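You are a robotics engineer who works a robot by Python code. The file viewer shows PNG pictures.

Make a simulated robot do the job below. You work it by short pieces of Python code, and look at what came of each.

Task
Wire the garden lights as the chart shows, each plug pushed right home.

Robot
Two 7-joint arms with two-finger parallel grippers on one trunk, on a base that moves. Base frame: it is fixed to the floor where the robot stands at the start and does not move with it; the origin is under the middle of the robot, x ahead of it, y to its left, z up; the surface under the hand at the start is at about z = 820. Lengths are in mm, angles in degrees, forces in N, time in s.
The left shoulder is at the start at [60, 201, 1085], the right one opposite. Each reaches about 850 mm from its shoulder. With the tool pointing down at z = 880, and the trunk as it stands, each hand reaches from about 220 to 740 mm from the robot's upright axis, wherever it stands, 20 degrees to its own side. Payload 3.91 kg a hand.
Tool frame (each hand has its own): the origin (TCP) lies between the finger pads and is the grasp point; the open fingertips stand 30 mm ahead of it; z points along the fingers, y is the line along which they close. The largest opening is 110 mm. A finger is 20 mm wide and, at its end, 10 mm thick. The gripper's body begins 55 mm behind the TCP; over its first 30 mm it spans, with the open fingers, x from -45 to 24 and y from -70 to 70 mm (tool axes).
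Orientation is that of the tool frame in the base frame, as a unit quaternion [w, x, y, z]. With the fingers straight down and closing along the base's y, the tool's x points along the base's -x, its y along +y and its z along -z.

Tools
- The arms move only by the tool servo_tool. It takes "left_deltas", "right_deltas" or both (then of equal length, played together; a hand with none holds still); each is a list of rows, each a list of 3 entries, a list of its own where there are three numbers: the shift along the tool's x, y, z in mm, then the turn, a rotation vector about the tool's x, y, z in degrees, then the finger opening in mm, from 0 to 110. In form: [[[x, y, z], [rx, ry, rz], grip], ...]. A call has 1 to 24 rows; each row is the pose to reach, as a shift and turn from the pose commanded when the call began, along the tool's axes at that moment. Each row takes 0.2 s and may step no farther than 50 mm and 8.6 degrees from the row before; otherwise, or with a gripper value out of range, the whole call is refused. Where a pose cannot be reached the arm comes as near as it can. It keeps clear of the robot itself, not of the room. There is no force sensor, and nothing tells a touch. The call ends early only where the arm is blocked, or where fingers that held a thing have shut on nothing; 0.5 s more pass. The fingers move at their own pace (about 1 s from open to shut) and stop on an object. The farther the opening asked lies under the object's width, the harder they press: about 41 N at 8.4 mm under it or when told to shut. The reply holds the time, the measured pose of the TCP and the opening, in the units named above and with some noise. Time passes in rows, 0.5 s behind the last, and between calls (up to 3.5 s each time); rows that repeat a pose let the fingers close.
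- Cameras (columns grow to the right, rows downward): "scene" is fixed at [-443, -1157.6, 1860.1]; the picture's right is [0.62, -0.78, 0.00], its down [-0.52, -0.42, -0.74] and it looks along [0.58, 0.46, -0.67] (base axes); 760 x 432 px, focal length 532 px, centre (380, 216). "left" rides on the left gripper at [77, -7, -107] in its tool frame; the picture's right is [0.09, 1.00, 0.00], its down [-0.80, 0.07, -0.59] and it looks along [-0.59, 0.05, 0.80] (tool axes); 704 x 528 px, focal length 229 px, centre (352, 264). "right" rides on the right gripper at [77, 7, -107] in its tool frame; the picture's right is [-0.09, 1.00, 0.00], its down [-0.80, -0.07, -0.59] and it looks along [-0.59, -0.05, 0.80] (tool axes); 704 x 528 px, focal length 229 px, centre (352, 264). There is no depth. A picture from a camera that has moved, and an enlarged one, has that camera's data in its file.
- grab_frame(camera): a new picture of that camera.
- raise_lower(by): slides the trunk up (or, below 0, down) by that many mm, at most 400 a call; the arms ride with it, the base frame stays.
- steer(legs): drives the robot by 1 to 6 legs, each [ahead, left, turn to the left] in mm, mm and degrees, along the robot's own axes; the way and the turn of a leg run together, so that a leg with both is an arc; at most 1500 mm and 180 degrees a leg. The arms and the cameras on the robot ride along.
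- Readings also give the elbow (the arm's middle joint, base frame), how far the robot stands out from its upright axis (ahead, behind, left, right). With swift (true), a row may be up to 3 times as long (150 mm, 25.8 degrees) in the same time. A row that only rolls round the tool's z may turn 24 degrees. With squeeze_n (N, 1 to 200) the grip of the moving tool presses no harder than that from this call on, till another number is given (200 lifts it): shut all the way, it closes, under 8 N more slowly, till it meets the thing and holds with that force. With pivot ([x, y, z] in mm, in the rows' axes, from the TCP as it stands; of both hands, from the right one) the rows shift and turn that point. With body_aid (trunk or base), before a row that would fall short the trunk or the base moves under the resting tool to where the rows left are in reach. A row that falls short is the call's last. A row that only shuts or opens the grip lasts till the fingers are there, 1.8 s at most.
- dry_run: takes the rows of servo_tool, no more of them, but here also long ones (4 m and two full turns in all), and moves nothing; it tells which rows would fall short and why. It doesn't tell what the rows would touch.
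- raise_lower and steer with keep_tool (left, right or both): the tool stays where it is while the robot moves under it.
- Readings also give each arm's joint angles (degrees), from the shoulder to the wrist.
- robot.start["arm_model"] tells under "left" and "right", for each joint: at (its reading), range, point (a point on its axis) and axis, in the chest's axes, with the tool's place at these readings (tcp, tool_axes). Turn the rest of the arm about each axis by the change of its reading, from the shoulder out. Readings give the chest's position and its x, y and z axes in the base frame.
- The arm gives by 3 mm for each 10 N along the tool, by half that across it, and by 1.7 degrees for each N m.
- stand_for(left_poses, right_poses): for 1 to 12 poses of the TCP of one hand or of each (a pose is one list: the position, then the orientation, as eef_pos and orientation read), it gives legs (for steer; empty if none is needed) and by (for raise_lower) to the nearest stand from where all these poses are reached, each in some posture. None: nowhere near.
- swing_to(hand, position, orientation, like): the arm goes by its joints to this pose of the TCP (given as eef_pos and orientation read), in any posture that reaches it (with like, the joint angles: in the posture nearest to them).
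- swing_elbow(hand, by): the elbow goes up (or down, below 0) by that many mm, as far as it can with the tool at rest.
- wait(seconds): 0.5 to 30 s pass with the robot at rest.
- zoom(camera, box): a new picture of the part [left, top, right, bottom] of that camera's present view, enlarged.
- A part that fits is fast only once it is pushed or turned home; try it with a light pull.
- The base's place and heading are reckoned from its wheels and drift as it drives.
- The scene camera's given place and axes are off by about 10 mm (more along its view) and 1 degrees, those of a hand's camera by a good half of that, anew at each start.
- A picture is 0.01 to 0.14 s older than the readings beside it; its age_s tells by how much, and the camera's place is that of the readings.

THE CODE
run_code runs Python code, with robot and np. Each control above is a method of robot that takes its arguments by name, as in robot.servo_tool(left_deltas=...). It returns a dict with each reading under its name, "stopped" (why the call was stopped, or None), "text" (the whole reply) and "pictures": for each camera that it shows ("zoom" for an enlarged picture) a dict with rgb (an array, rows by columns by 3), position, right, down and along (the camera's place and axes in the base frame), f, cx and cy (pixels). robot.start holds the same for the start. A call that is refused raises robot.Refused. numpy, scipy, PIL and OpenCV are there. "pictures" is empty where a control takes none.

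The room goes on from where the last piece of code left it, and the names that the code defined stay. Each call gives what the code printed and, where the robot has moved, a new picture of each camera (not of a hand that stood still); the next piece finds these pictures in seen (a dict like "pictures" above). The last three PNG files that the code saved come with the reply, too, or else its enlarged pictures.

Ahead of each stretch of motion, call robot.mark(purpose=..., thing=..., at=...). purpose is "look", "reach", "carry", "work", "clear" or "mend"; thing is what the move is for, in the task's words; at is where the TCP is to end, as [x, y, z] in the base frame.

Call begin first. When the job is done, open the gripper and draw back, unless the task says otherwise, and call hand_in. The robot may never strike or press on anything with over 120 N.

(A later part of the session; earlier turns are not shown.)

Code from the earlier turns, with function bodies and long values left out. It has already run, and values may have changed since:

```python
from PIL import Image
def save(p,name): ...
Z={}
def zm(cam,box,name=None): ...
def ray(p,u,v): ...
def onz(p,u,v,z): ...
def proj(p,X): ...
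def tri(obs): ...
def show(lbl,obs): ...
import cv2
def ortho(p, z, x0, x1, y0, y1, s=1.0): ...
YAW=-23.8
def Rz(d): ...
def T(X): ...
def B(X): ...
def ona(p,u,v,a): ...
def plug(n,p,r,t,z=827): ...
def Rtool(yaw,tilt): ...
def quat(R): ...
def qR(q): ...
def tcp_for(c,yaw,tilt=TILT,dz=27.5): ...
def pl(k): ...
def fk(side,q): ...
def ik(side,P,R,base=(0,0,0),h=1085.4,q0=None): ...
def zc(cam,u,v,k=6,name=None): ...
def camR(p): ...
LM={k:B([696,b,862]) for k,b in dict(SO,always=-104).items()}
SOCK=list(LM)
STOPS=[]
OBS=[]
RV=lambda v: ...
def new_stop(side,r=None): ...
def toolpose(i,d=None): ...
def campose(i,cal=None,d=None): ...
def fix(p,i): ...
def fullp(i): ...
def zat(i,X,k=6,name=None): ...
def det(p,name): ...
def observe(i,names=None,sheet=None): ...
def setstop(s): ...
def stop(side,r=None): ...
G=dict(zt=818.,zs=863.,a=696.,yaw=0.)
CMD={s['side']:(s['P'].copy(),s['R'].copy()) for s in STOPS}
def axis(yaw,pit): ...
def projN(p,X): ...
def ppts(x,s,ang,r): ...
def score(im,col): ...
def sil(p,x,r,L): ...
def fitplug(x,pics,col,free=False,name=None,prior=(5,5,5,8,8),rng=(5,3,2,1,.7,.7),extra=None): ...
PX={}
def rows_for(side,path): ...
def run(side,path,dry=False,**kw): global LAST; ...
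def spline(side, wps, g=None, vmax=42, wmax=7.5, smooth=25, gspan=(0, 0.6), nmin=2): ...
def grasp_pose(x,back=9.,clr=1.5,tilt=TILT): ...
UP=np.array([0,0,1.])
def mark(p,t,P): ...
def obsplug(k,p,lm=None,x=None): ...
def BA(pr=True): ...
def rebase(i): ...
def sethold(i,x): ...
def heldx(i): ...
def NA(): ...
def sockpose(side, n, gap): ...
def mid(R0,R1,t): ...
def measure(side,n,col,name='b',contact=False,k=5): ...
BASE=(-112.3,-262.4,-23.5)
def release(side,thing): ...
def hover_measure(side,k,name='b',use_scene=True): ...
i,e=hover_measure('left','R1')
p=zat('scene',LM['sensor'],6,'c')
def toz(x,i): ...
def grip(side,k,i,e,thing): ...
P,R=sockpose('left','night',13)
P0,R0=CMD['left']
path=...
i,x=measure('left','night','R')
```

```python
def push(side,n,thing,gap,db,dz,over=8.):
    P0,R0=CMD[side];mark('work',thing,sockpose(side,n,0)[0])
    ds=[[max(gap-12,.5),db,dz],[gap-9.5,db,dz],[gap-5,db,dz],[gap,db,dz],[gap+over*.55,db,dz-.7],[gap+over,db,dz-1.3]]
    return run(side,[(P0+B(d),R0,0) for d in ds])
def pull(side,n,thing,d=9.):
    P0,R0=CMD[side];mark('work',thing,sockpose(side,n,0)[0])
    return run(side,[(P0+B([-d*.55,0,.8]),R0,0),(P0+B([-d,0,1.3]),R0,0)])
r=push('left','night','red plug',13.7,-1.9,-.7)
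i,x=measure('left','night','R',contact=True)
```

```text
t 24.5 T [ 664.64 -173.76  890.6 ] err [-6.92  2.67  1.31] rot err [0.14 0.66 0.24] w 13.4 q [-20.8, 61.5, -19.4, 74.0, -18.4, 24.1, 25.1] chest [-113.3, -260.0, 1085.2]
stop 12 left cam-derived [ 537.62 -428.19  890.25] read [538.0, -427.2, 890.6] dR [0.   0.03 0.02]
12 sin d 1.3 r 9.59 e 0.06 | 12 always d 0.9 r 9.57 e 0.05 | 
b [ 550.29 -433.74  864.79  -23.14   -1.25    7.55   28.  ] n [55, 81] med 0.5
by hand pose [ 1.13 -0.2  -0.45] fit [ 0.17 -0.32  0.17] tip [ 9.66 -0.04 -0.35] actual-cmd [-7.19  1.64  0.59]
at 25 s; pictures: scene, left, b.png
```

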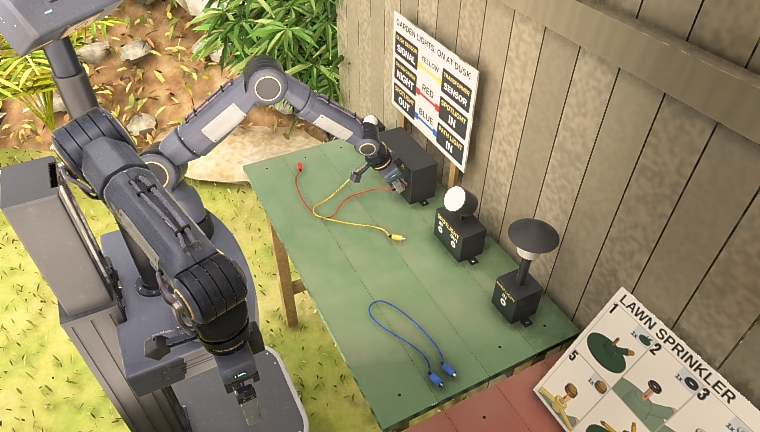

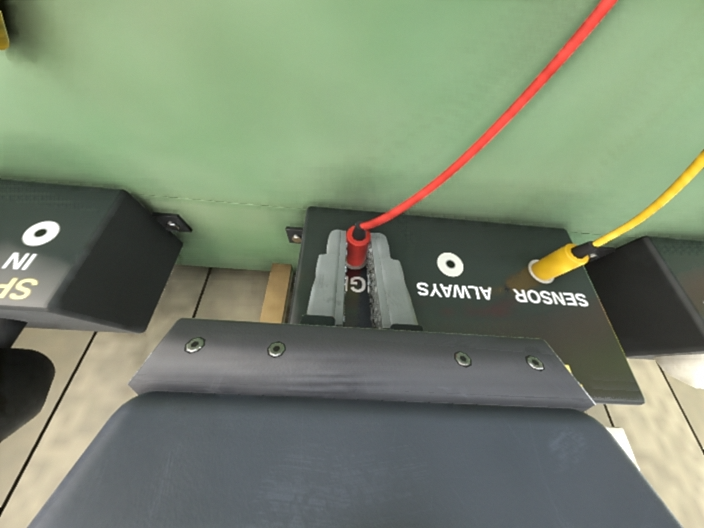

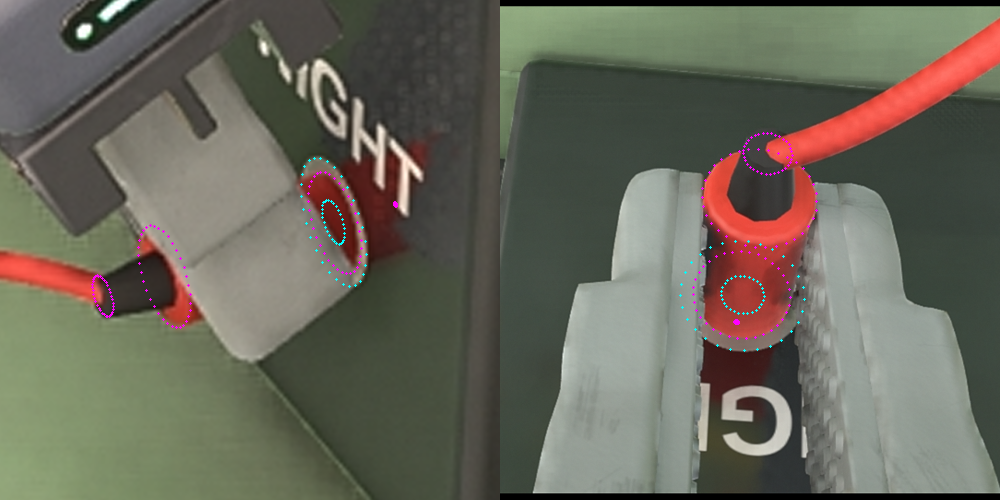

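```python
r=pull('left','night','red plug',8.7)
i,x=measure('left','night','R',contact=True)
def scene_plug(k,name='a',uv=None,yaw=None):
    x=PX[k].copy();x[2]=G['zt']+7.5;x[4]=0
    if uv is not None: x[:3]=onz(fullp('scene'),*uv,x[2])
    if yaw is not None: x[3]=yaw
    p=zat('scene',x[:3]);Z['sc'+k]=p
    PX[k]=toz(fitplug(x,[p],k[0],prior=(5,5,.02,8,.02),name=name),'scene');print(T(PX[k][:3]))
scene_plug('Y2')
```

```text
t 25.2 T [ 664.1  -173.78  890.2 ] err [ 1.24  2.65 -0.39] rot err [-0.04 -0.2   0.29] w 13.4 q [-21.6, 60.9, -20.4, 75.8, -18.6, 22.0, 26.0] chest [-109.9, -259.3, 1083.7]
stop 13 left cam-derived [ 536.73 -428.75  888.81] read [537.5, -427.0, 890.2] dR [0.14 0.02 0.09]
13 sin d 0.4 r 9.59 e 0.06 | 13 always d 0.2 r 9.57 e 0.06 | 
b [ 550.19 -433.77  864.58  -23.19   -0.37    7.55   28.  ] n [55, 83] med 0.49
by hand pose [ 1.03 -0.26 -0.66] fit [ 0.08 -0.38 -0.06] tip [ 9.58 -0.13 -0.22] actual-cmd [ 1.06  1.62 -1.14]
a [ 409.26 -534.51  826.96  -70.19    0.      7.55   28.  ] n [109] med 0.71
[ 590.16 -323.9   826.96]
at 25 s; pictures: scene, b.png, a.png
```

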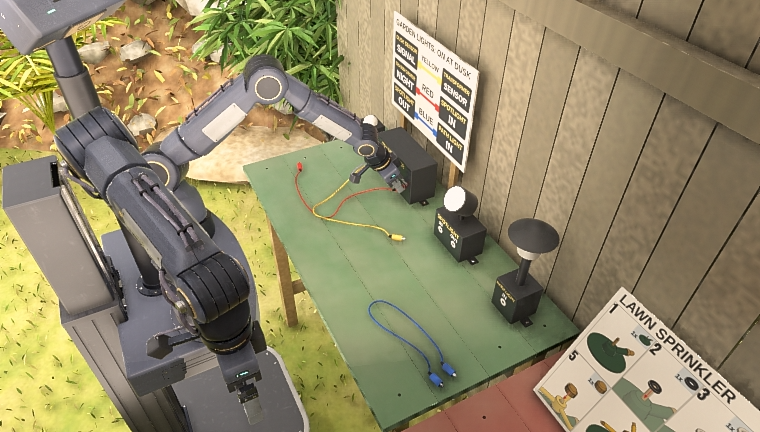

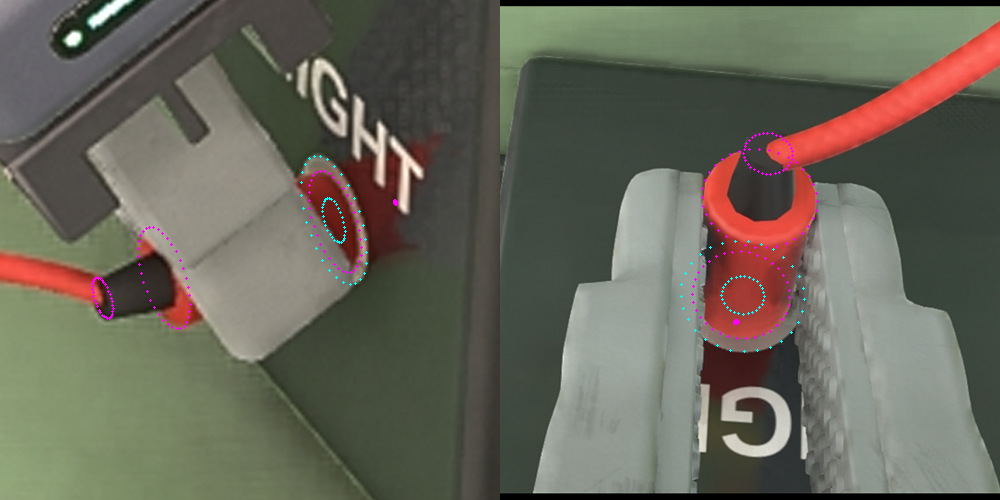

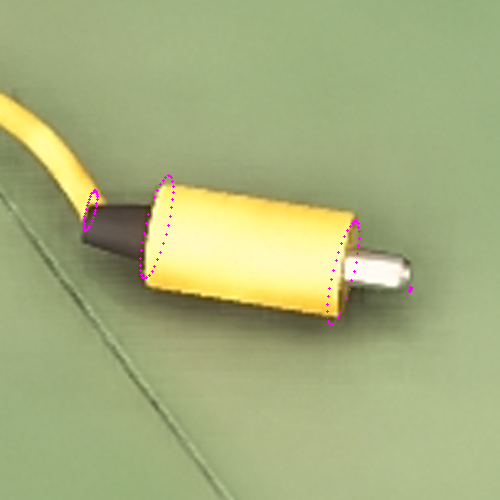

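```python
def scene_plug(k,name='a',uv=None,yaw=None):
    x=PX[k].copy();x[2]=G['zt']+7.5;x[4]=0
    if uv is not None: x[:3]=onz(fullp('scene'),*uv,x[2])
    if yaw is not None: x[3]=yaw
    p=zat('scene',x[:3]);Z['sc'+k]=p
    PX[k]=toz(fitplug(x,[p],k[0],free=True,prior=(5,5,.02,8,.02),name=name),'scene');print(T(PX[k][:3]))
scene_plug('Y2',yaw=-64,name=None)
OBS[:]=[o for o in OBS if not(o[1] in ('Y1','Y2') and o[0] in ('scene',0))]
PX['Y2'][3]=-64
release('left','red plug')
P0,R0=CMD['left'];P,R=grasp_pose(PX['Y2'],back=9.5,clr=1.3)
path=spline('left',[(P0-R0[:,2]*48,R0),(P+UP*70,R),(P+UP*20,R)],smooth=15);print(len(path))
mark('reach','yellow plug',P)
r=run('left',path)
i,e=hover_measure('left','Y2',use_scene=False)
def check_seat(n,col,views,name='c'):
    x0=np.r_[LM[n]-NA()*14,YAW+G['yaw'],0]
    pics=[zat(v,x0[:3],6 if v=='scene' else 4) for v in views]
    x=fitplug(x0,pics,col,prior=(1,1,.3,1,1),name=name);print(n,'seat',T(x[:3]-LM[n])+[14,0,0])
check_seat('night','R',['scene',i])
```

```text
None [ 409.26 -534.49  826.96  -64.1     0.      8.37   28.54] n [132] med 0.25
[ 590.14 -323.88  826.96]
t 26.2 T [ 661.81 -176.76  888.8 ] err [-1.05 -0.33 -1.79] rot err [-0.06 -0.12 -0.2 ] w 28.7 q [-21.6, 60.8, -20.1, 75.9, -18.7, 22.0, 25.6] chest [-110.8, -260.7, 1084.6]
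10
t 28.5 T [ 578.73 -313.52  870.2 ] err [-0.14  0.84 -1.74] rot err [ 0.09 -0.1   0.16] w 28.7 q [-19.5, 60.1, -1.0, 86.1, -26.4, 15.6, -0.5] chest [-110.8, -260.8, 1084.6]
stop 14 left cam-derived [ 402.77 -520.59  869.58] read [403.0, -520.4, 870.2] dR [-0.14 -0.07 -0.05]
14 sin d 0.5 r 9.64 e 0.06 | 
None [ 408.13 -533.56  827.94  -63.17   -2.4     7.55   28.  ] n [118] med 0.32
{'left': array([ 1.09, -3.35,  7.41,  0.03,  0.31, -0.1 ]), 'right': array([  4.85,   4.41, -10.4 ,   0.49,   0.17,   0.64]), 'scene': array([-8.32, -1.45,  8.91, -0.36, -0.17,  0.26])}
{'zt': 819.58, 'zs': 864.62, 'a': 691.96, 'yaw': -0.07} last d [-0.06 -0.07  0.42 -0.   -0.   -0.01]
rms 0.27 [((0, 'w4'), 1.3), ((9, 'w4'), 0.8), ((0, 'w5'), 0.5)]
b [ 408.93 -535.04  827.08  -63.37   -0.      7.55   28.  ] n [118] med 0.56
actual-cmd [-0.23  0.62 -1.64]
c [ 550.2  -433.61  864.56  -22.38    0.03    7.55   28.  ] n [119, 123] med 0.48
night seat [ 0.29 -0.11 -0.11]
at 29 s; pictures: scene, left, b.png, c.png
```

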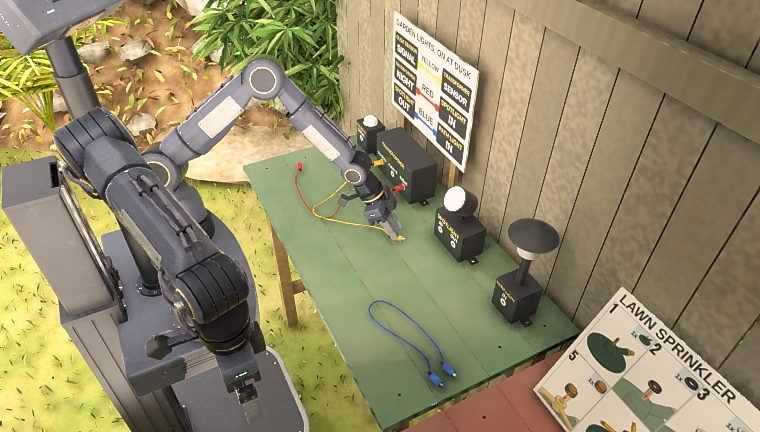

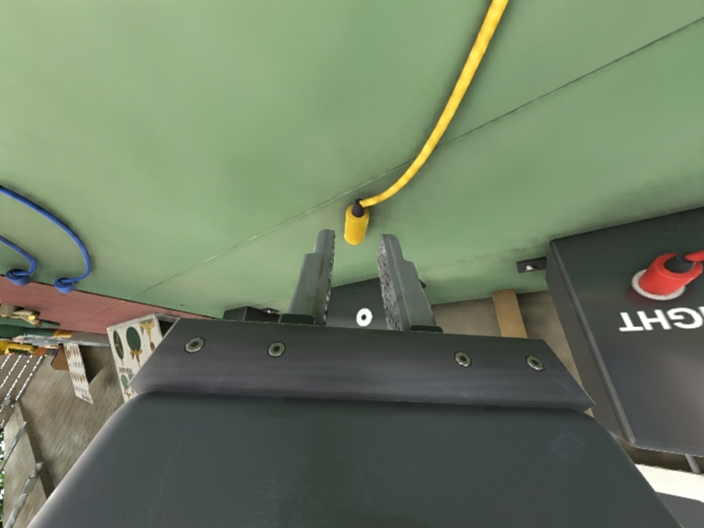

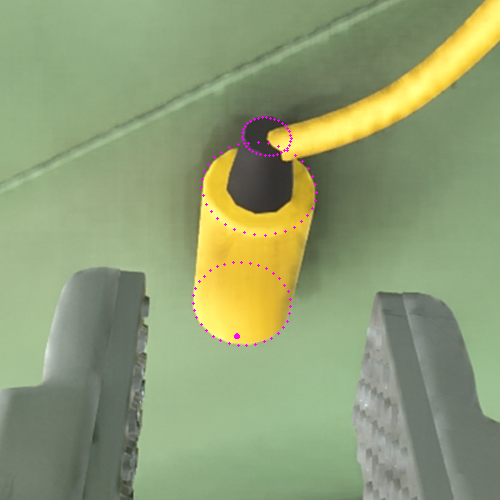

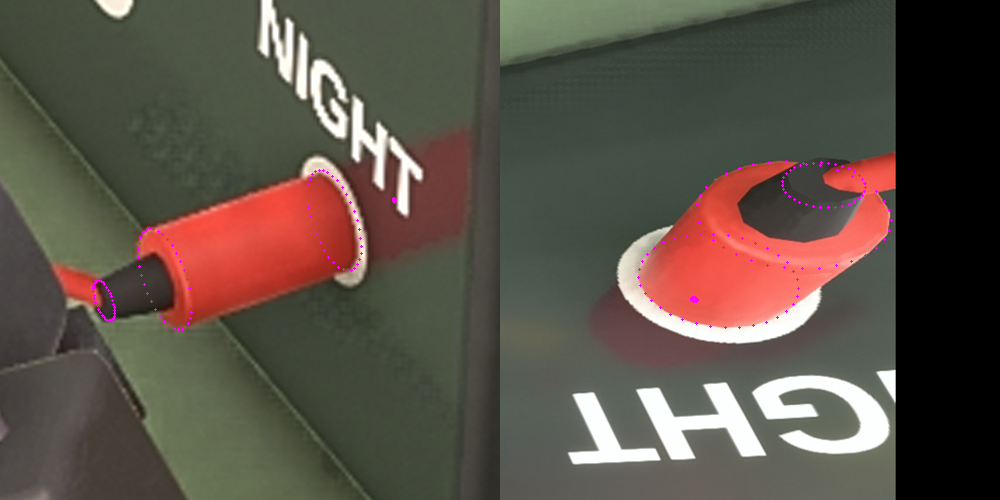

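```python
i,x=grip('left','Y2',i,e,'yellow plug')
def topview(name='a'):
    p=fix(zc('scene',400,265,1.6),'scene');q=dict(p)
    for k in ['position','right','down','along']: q[k]=T(p[k])
    im=ortho(q,G['zt']+2,280,760,-820,230,1.1).copy()
    for a in range(300,761,100):
        r=int((760-a)*1.1); cv2.line(im,(0,r),(im.shape[1],r),(200,200,200),1); cv2.putText(im,str(a),(2,r-2),0,.4,(255,255,0),1)
    for b in range(-800,201,100):
        c=int((230-b)*1.1); cv2.line(im,(c,0),(c,im.shape[0]),(200,200,200),1); cv2.putText(im,str(b),(c+2,12),0,.4,(255,255,0),1)
    Image.fromarray(im).save(name+'.png')
topview()
```

```text
[ 408.93 -535.04  827.08  -63.37   -0.  ] [ 409.   -535.15  827.08]
t 30.1 T [ 577.6  -315.66  851.9 ] err [-1.32  0.08 -1.91] rot err [ 0.1  -0.02  0.1 ] w 13.2 q [-20.0, 62.4, -2.2, 85.5, -26.4, 13.7, 0.3] chest [-110.8, -260.8, 1084.6]
stop 15 left cam-derived [ 402.57 -521.56  853.26] read [401.1, -521.9, 851.9] dR [-0.04  0.   -0.16]

b [ 409.24 -536.08  826.29  -63.42    0.01    7.55   28.  ] n [86] med 0.48
[ 408.54 -534.92  827.08  -63.42    0.  ]
held (array([-1.  , -0.17, 29.4 ]), array([-0.88, -0.  ,  0.47])) tilt 27.97
at 30 s; pictures: scene, left, b.png, a.png
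```

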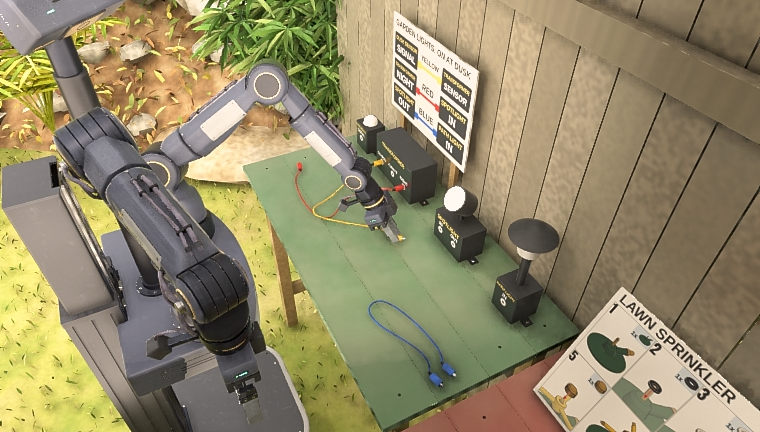

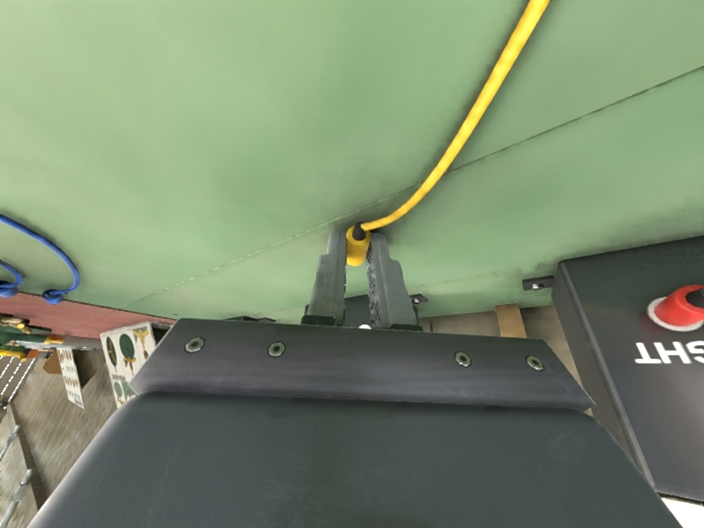

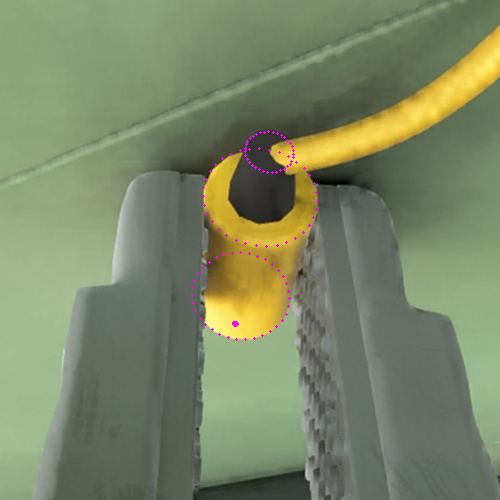

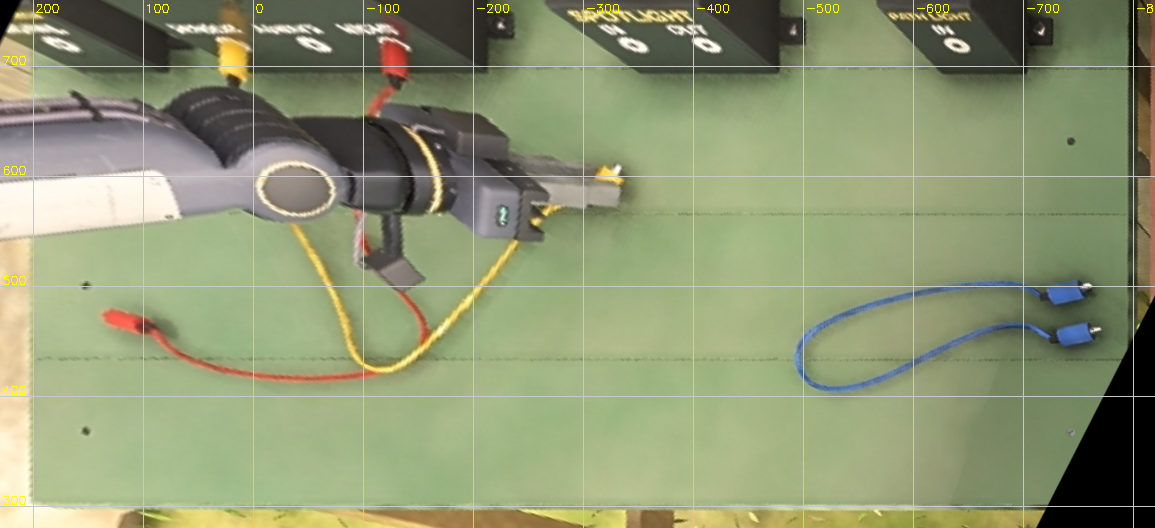

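```python
P,R=sockpose('left','signal',13)
P0,R0=CMD['left'];bias=B([0,-1.2,1.0])
path=spline('left',[(P0+UP*55,R0),(B([560,-180,1010]),mid(R0,R,.4)),(B([570,-30,1015]),mid(R0,R,.75)),(B([605,100,935]),R),(P-NA()*25+UP*3+bias,R),(P+bias,R)],smooth=16,vmax=42);print(len(path))
mark('carry','yellow plug',sockpose('left','signal',0)[0])
r=run('left',path)
i,x=measure('left','signal','Y')
zm('scene',[280,130,420,240],'a');
```

```text
17
t 33.9 T [651.9  114.84 887.4 ] err [ 1.13  0.15 -3.71] rot err [0.18 0.11 0.14] w 13.2 q [19.3, 50.6, -2.3, 70.7, -12.0, 26.0, -16.3] chest [-110.3, -259.6, 1084.5]
stop 16 left cam-derived [ 641.83 -156.59  889.73] read [642.8, -158.0, 887.4] dR [-0.02  0.11 -0.09]
16 always d 0.2 r 9.56 e 0.06 | 
b [ 656.17 -163.3   863.03  -24.08   -0.1     7.55   28.  ] n [66, 86] med 0.44
by hand pose [-12.92  -0.34  -1.25] fit [-12.17  -0.28  -1.57] tip [-2.67 -0.39 -1.61] actual-cmd [ 0.16  0.71 -2.22]
at 34 s; pictures: scene, left, b.png, a.png
```

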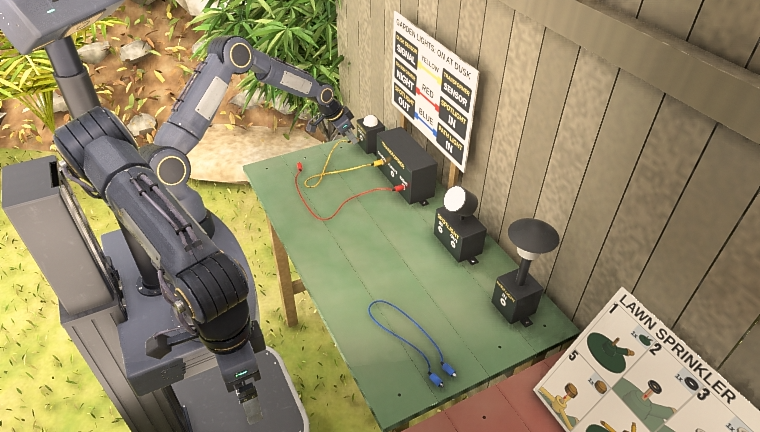

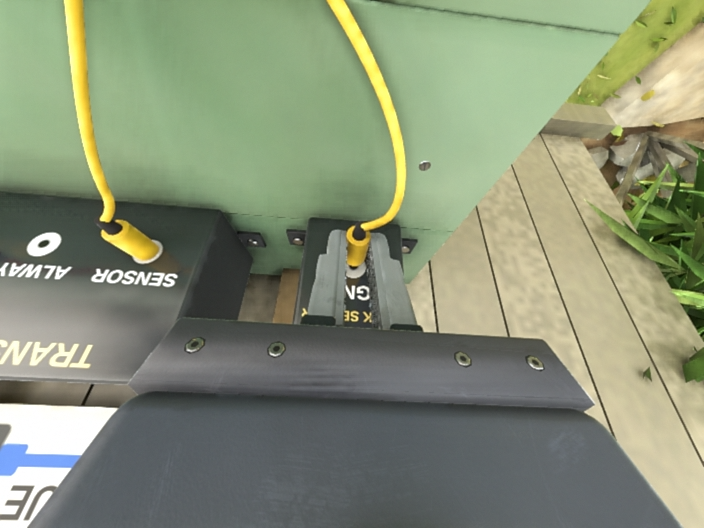

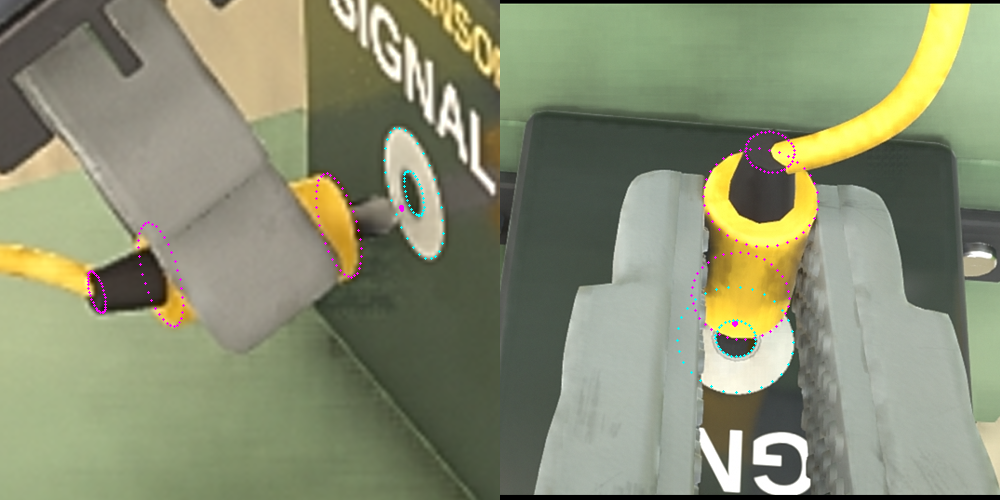

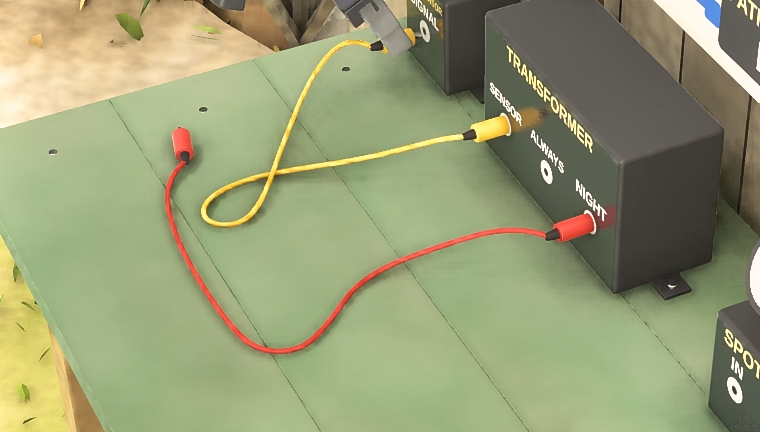

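```python
r=push('left','signal','yellow plug',12.6,0.1,1.7)
i,x=measure('left','signal','Y',contact=True)
```

```text
t 35.5 T [663.66 115.43 891.4 ] err [-7.71  0.64 -0.11] rot err [-0.26  0.98  0.2 ] w 13.2 q [19.0, 52.9, -1.9, 65.4, -11.6, 30.0, -16.4] chest [-112.6, -258.7, 1085.7]
stop 17 left cam-derived [ 655.11 -162.91  890.71] read [653.8, -162.2, 891.4] dR [-0.03 -0.06 -0.12]
17 always d 0.2 r 9.54 e 0.06 | 
b [ 667.49 -168.59  865.33  -24.02   -1.16    7.55   28.  ] n [43, 85] med 0.79
by hand pose [ 0.16 -0.55  0.64] fit [ 0.31 -0.55  0.72] tip [ 9.8  -0.64  0.24] actual-cmd [-7.01  0.58 -0.53]
at 36 s; pictures: scene, left, b.png
```

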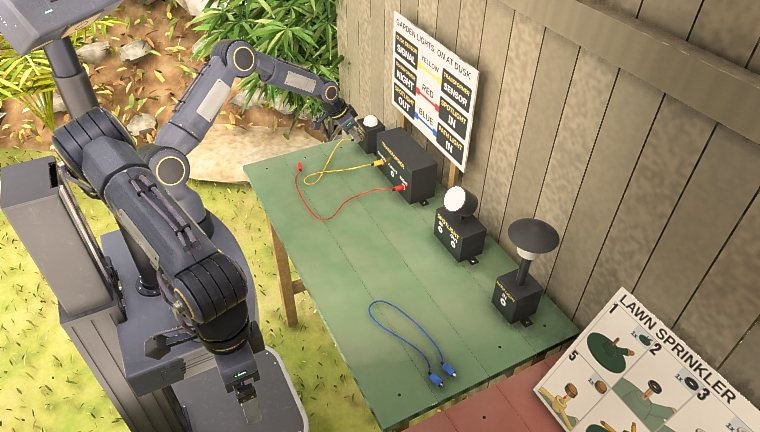

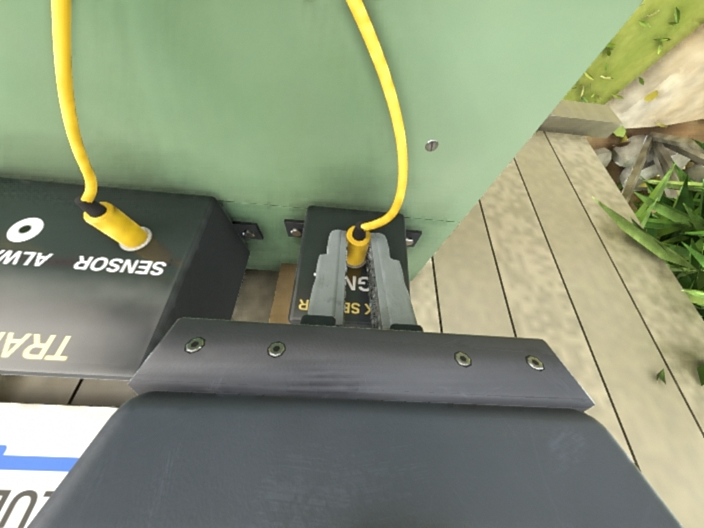

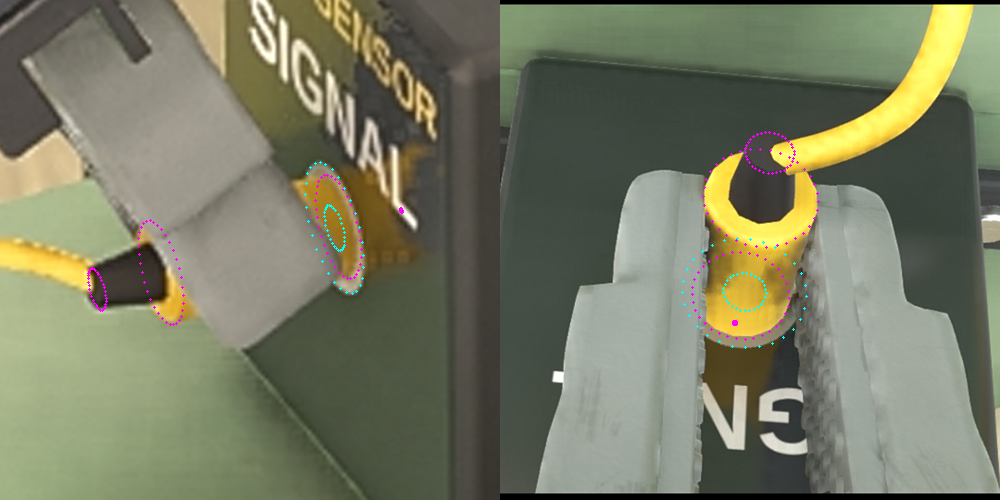

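```python
r=pull('left','signal','yellow plug',8.7)
i,x=measure('left','signal','Y',contact=True)
scene_plug('R2',name=None);topview()
```

```text
t 36.2 T [663.38 115.31 891.  ] err [ 0.71  0.52 -1.81] rot err [-0.28  0.01  0.14] w 13.2 q [19.3, 52.1, -1.9, 67.2, -11.7, 28.1, -16.5] chest [-108.9, -259.8, 1085.2]
stop 18 left cam-derived [ 654.87 -161.3   890.33] read [653.5, -162.2, 891.0] dR [ 0.13 -0.03 -0.09]
18 always d 0.6 r 9.58 e 0.05 | 
b [ 667.62 -167.99  864.97  -24.17   -0.05    7.55   28.  ] n [40, 86] med 0.8
by hand pose [-0.14  0.05  0.35] fit [0.17 0.05 0.35] tip [ 9.67 -0.1   0.33] actual-cmd [ 1.01  1.17 -2.34]
None [468.27 -90.7  827.08  51.41  -0.     7.64  27.61] n [119] med 0.11
[465.05 105.99 827.08]
at 36 s; pictures: scene, b.png, a.png
```

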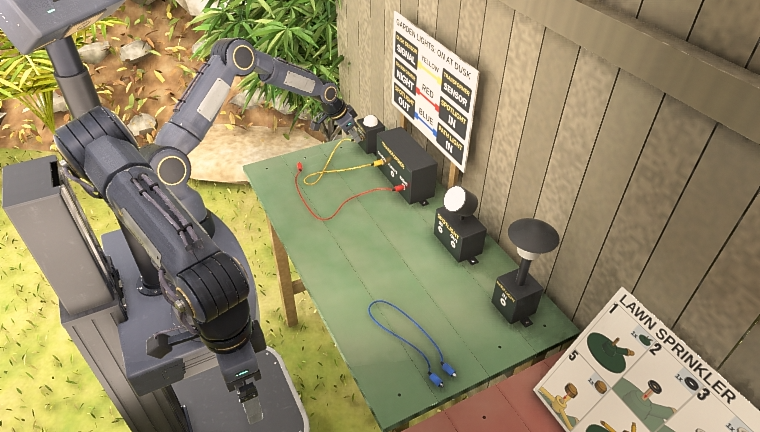

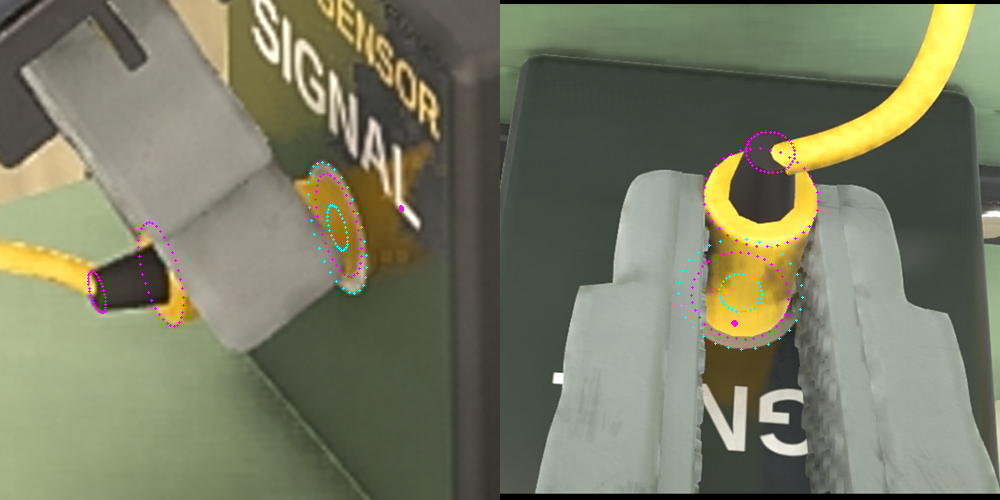

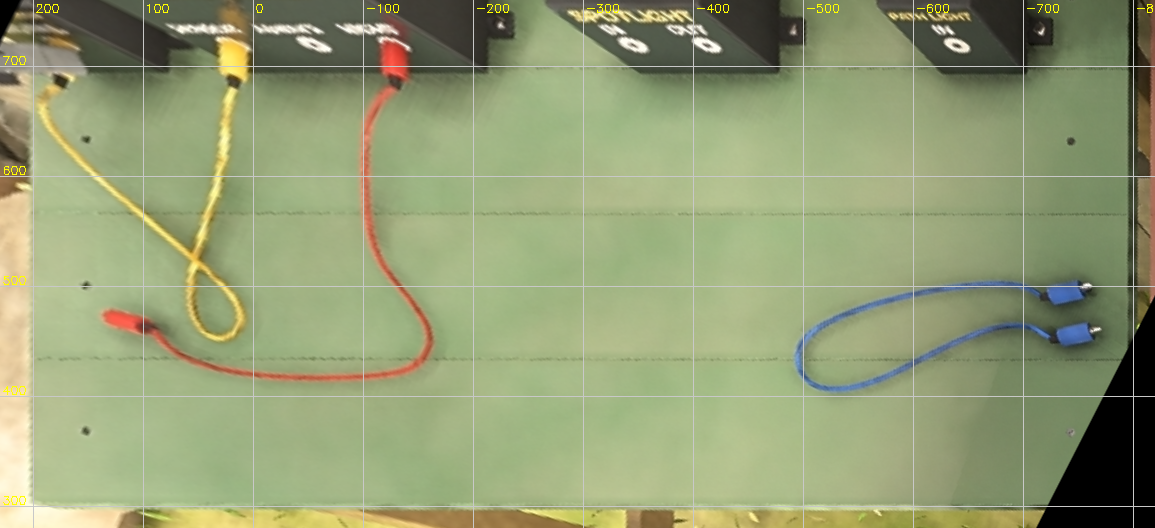

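```python
release('left','yellow plug')
P0,R0=CMD['left'];P,R=grasp_pose(PX['R2'],back=9.5,clr=1.3)
path=spline('left',[(P0-R0[:,2]*50,R0),(P+UP*70,R),(P+UP*20,R)],smooth=15);print(len(path))
mark('reach','red plug',P)
r=run('left',path)
i,e=hover_measure('left','R2')
check_seat('signal','Y',['scene',i])
```

```text
t 37.8 T [662.91 114.89 892.5 ] err [ 0.25  0.1  -0.31] rot err [-0.31  0.    0.25] w 28.3 q [19.1, 52.0, -1.9, 67.4, -11.7, 28.1, -16.3] chest [-110.1, -258.9, 1086.2]
15
t 41.3 T [460.97  90.52 870.8 ] err [-0.31 -1.2  -1.27] rot err [ 0.09 -0.08  0.02] w 28.3 q [-28.6, 58.1, -58.2, 107.8, 2.1, 16.3, 66.6] chest [-110.5, -259.3, 1085.9]
stop 19 left cam-derived [ 457.89 -103.15  868.84] read [458.3, -103.2, 870.8] dR [-0.09  0.1   0.08]
19 w5 d 3.3 r 2.61 e 0.78 | 19 w6 d 1.9 r 3.62 e 0.09 | 
None [468.51 -89.81 824.95  51.48   0.02   7.55  28.  ] n [119] med 0.22
None [468.25 -90.73 827.09  51.41  -0.     7.55  28.  ] n [119] med 0.13
{'left': array([ 1.1 , -3.45,  7.47,  0.01,  0.29, -0.13]), 'right': array([  4.86,   4.42, -10.39,   0.5 ,   0.16,   0.64]), 'scene': array([-8.04, -1.52,  9.33, -0.37, -0.16,  0.26])}
{'zt': 819.63, 'zs': 864.61, 'a': 692.01, 'yaw': -0.06} last d [ 1.    1.34  0.21  0.01 -0.05  0.15]
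rms 0.28 [((0, 'w4'), 1.3), ((9, 'w4'), 0.8), ((0, 'w5'), 0.6)]
b [469.54 -88.43 825.18  51.75   0.     7.55  28.  ] n [119] med 0.22
actual-cmd [-0.14  0.37 -2.04]
c [ 667.72 -166.88  864.68  -23.86   -0.31    7.55   28.  ] n [92, 120] med 0.44
signal seat [-0.08  1.26  0.07]
at 41 s; pictures: scene, left, b.png, c.png
```

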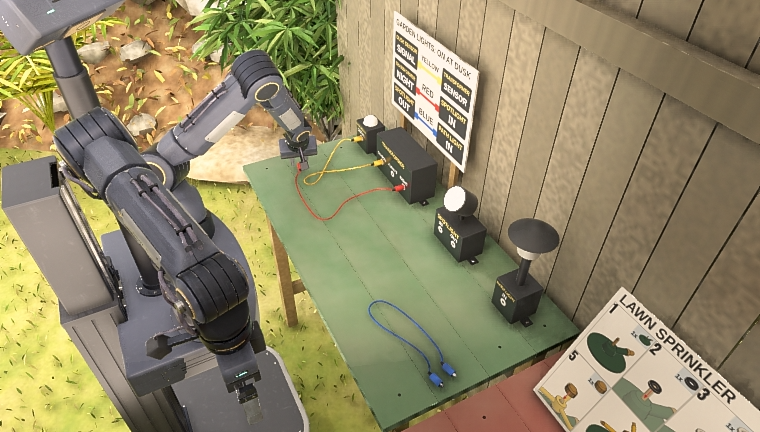

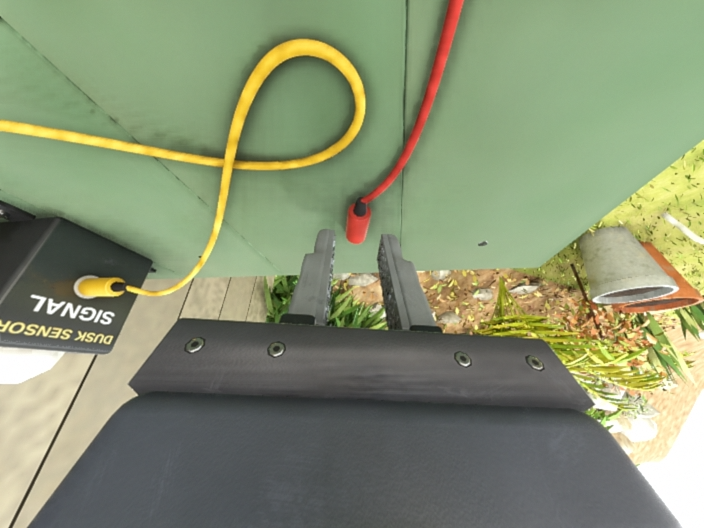

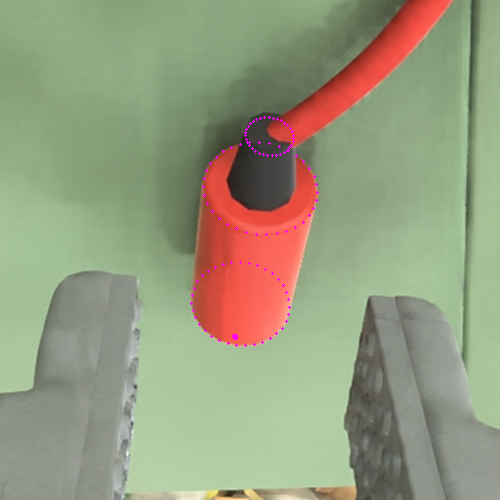

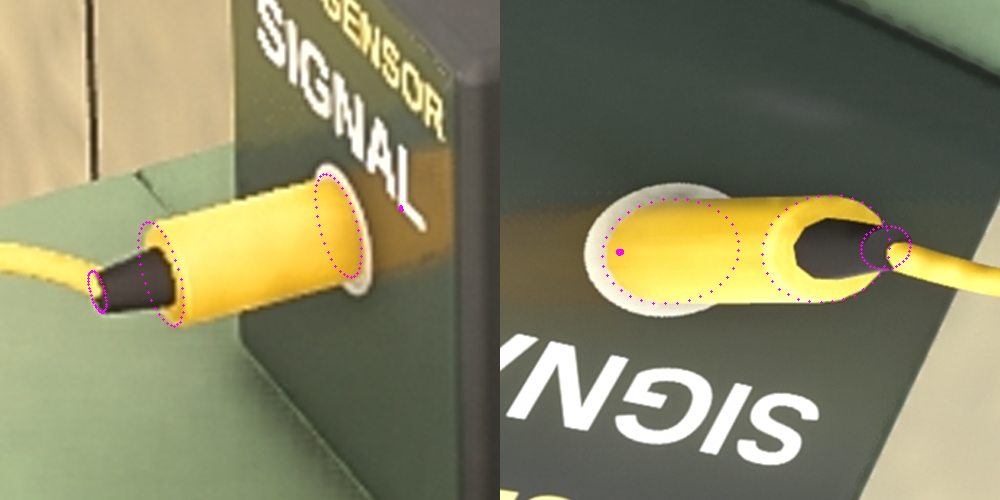

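```python
OBS[:]=[o for o in OBS if o[:2] not in [(19,'w5'),(9,'w4')]];BA(False)
PX['R2']=fitplug(toz(PX['R2'],i),[zat(i,PX['R2'][:3],4)],'R',prior=(5,5,.1,8,.05));e=toolpose(i)[0]-CMD['left'][0];print(T(e))
i,x=grip('left','R2',i,e,'red plug')
def onb(p,u,v,b):
    o,d=ray(p,u,v); o=T(o); d=T(d); return o+d*(b-o[1])/d[1]
print({n:T(LM[n]) for n in SOCK})
print('spot disc centre',onb(fix(Z['s_s2'],'scene'),343,89,-415),'low rim',onb(fix(Z['s_s2'],'scene'),315,150,-415))
print('cap centre',onb(fix(Z['s_s3'],'scene'),412,78,-665),'cap front',onb(fix(Z['s_s3'],'scene'),334,108,-665))
print(ik('left',*sockpose('left','sin',-8),BASE,q0=[-21.6, 60.8, -20.1, 75.9, -18.7, 22.0, 25.6]))
P,R=sockpose('left','sin',0);print('body corner',T(P+R@[-45,0,-55]),T(P+R@[-45,0,-85]))
```

```text
None [469.26 -89.12 825.43  51.57   0.     7.55  28.  ] n [119] med 0.23
[-0.11 -0.26 -1.79]
[468.01 -90.98 827.04  51.57   0.  ] [468.06 -90.93 827.04]
t 42.8 T [460.86  92.   852.7 ] err [-0.44  0.4  -1.21] rot err [ 0.09 -0.08 -0.15] w 13.1 q [-26.7, 60.4, -56.7, 107.3, 3.0, 14.2, 67.0] chest [-110.5, -259.4, 1085.9]
stop 20 left cam-derived [ 458.45 -102.36  852.06] read [458.8, -101.8, 852.7] dR [-0.18  0.03  0.15]

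b [468.72 -89.4  826.6   51.29   0.03   7.55  28.  ] n [89] med 0.3
[468.3  -90.04 827.04  51.29   0.  ]
held (array([-1.49,  0.05, 29.57]), array([-0.88, -0.  ,  0.47])) tilt 28.03
{'signal': array([692.39, 115.53, 864.59]), 'sensor': array([692.26, -34.35, 864.66]), 'night': array([ 692.08, -174.68,  864.67]), 'sin': array([ 691.89, -382.69,  864.51]), 'sout': array([ 691.78, -446.84,  864.56]), 'pin': array([ 691.51, -664.97,  864.59]), 'always': array([ 692.13, -104.69,  864.69])}
spot disc centre [ 701.97 -415.    995.76] low rim [ 688.62 -415.    957.88]
cap centre [ 731.99 -665.   1068.04] cap front [ 675.88 -665.   1069.08]
(array([-36.74,  80.06, -20.86,  47.79, -16.48,  40.47,  41.45]), np.float64(0.009560029656175103), array([ 200.79, -359.86, 1208.89]), np.float64(594.2948463067253))
body corner [ 676.54 -382.72  959.6 ] [ 662.45 -382.71  986.09]
at 43 s; pictures: scene, left, b.png
```

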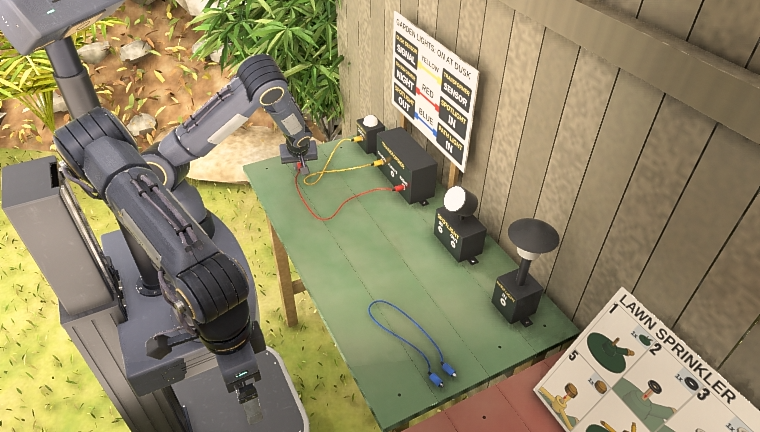

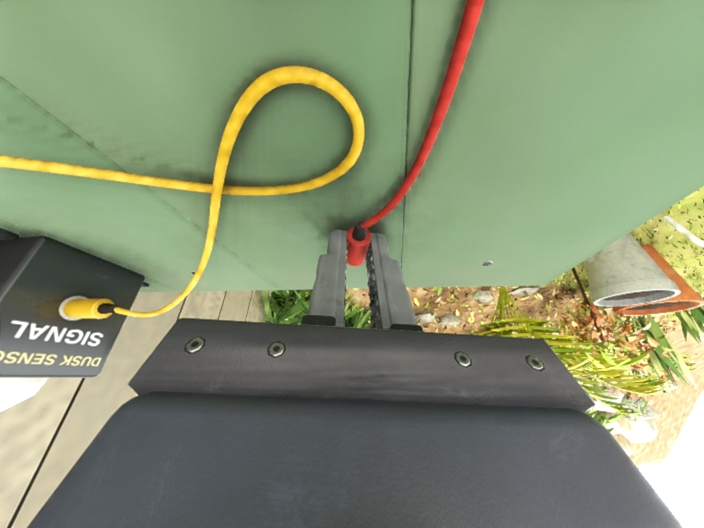

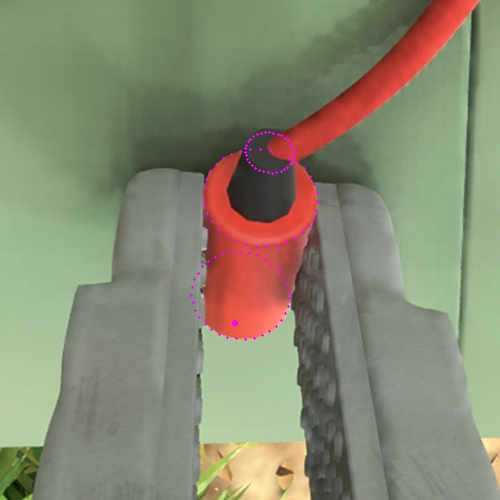

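```python
P,R=sockpose('left','sin',13)
P0,R0=CMD['left'];bias=B([0,-1.5,0.7])
path=spline('left',[(P0+UP*55,R0),(B([455,-40,995]),mid(R0,R,.35)),(B([480,-250,985]),mid(R0,R,.8)),(B([590,-378,920]),R),(P-NA()*25+UP*3+bias,R),(P+bias,R)],smooth=16,vmax=43);print(len(path))
mark('carry','red plug',sockpose('left','sin',0)[0])
r=run('left',path)
i,x=measure('left','sin','R')
zm('scene',[330,150,500,280],'a');
```

```text
18
t 47.4 T [ 650.88 -384.65  890.3 ] err [ 1.2  -0.46 -0.31] rot err [-0.01 -0.13  0.18] w 13.1 q [-42.6, 78.8, -29.2, 54.6, -6.1, 36.6, 38.8] chest [-111.3, -260.1, 1084.8]
stop 21 left cam-derived [ 440.25 -614.68  891.41] read [440.3, -614.6, 890.3] dR [-0.05 -0.03 -0.01]
21 sout d 0.9 r 9.50 e 0.05 | 21 always d 1.2 r 9.55 e 0.06 | 
b [ 452.44 -620.13  865.93  -23.85   -0.88    7.55   28.  ] n [47, 88] med 0.69
by hand pose [-12.37  -1.92   0.5 ] fit [-13.7   -2.17   1.39] tip [-4.2  -2.19  1.03] actual-cmd [ 0.59 -0.45 -0.21]
at 47 s; pictures: scene, left, b.png, a.png
```

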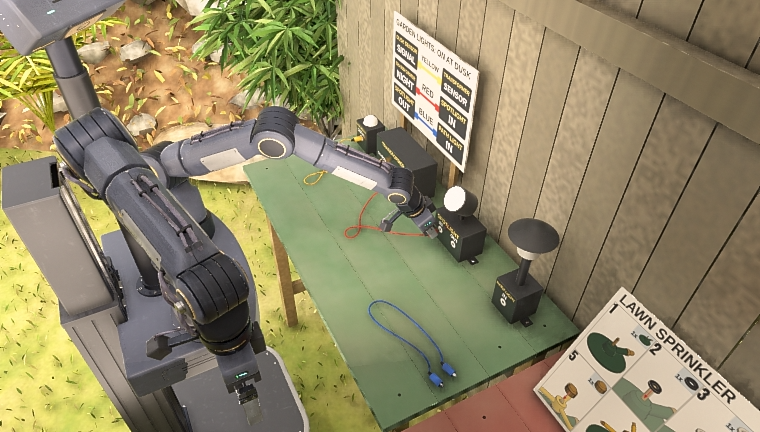

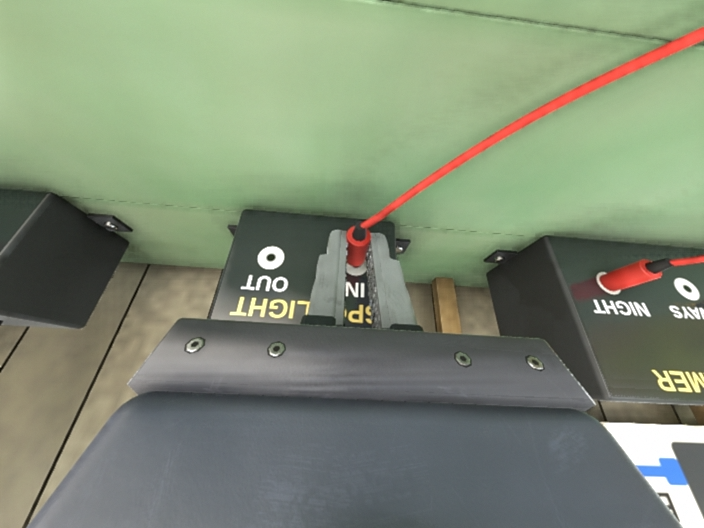

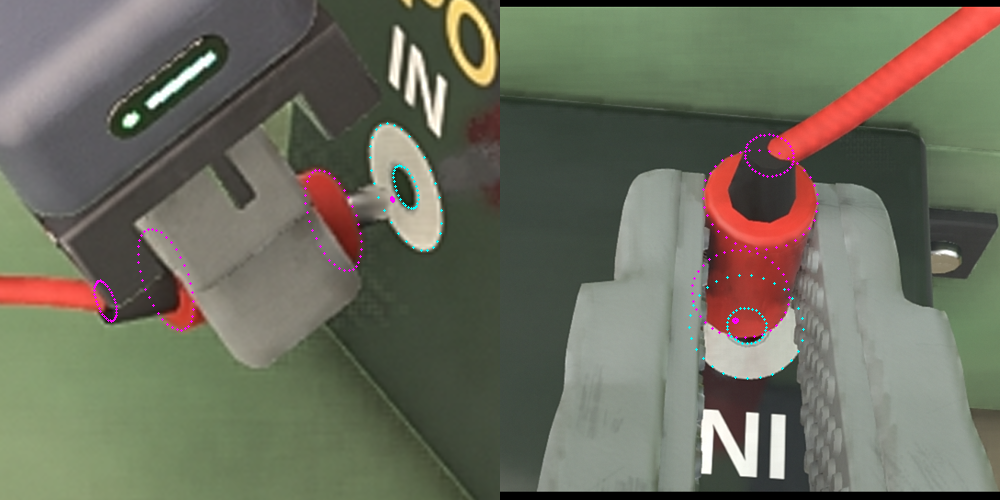

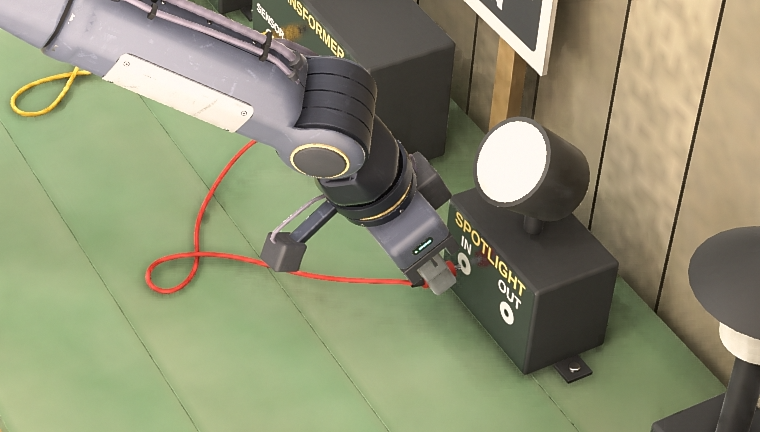

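```python
r=push('left','sin','red plug',13.6,1.75,-.9,over=8.3)
i,x=measure('left','sin','R',contact=True)
```

```text
t 49.0 T [ 665.01 -383.01  889.2 ] err [-6.56 -0.56  0.79] rot err [0.08 0.52 0.25] w 13.1 q [-39.9, 81.0, -28.2, 48.3, -5.9, 40.3, 37.0] chest [-113.8, -259.7, 1084.9]
stop 22 left cam-derived [ 453.02 -617.8   889.03] read [453.9, -618.8, 889.2] dR [ 0.16 -0.03 -0.17]
22 sout d 0.4 r 9.55 e 0.05 | 
b [ 466.   -623.94  864.73  -23.58   -1.66    7.55   28.  ] n [43, 70] med 0.54
by hand pose [ 1.61 -0.04 -0.66] fit [ 0.27 -0.19  0.2 ] tip [ 9.76 -0.1  -0.48] actual-cmd [-7.05 -0.38  0.99]
at 49 s; pictures: scene, left, b.png
```

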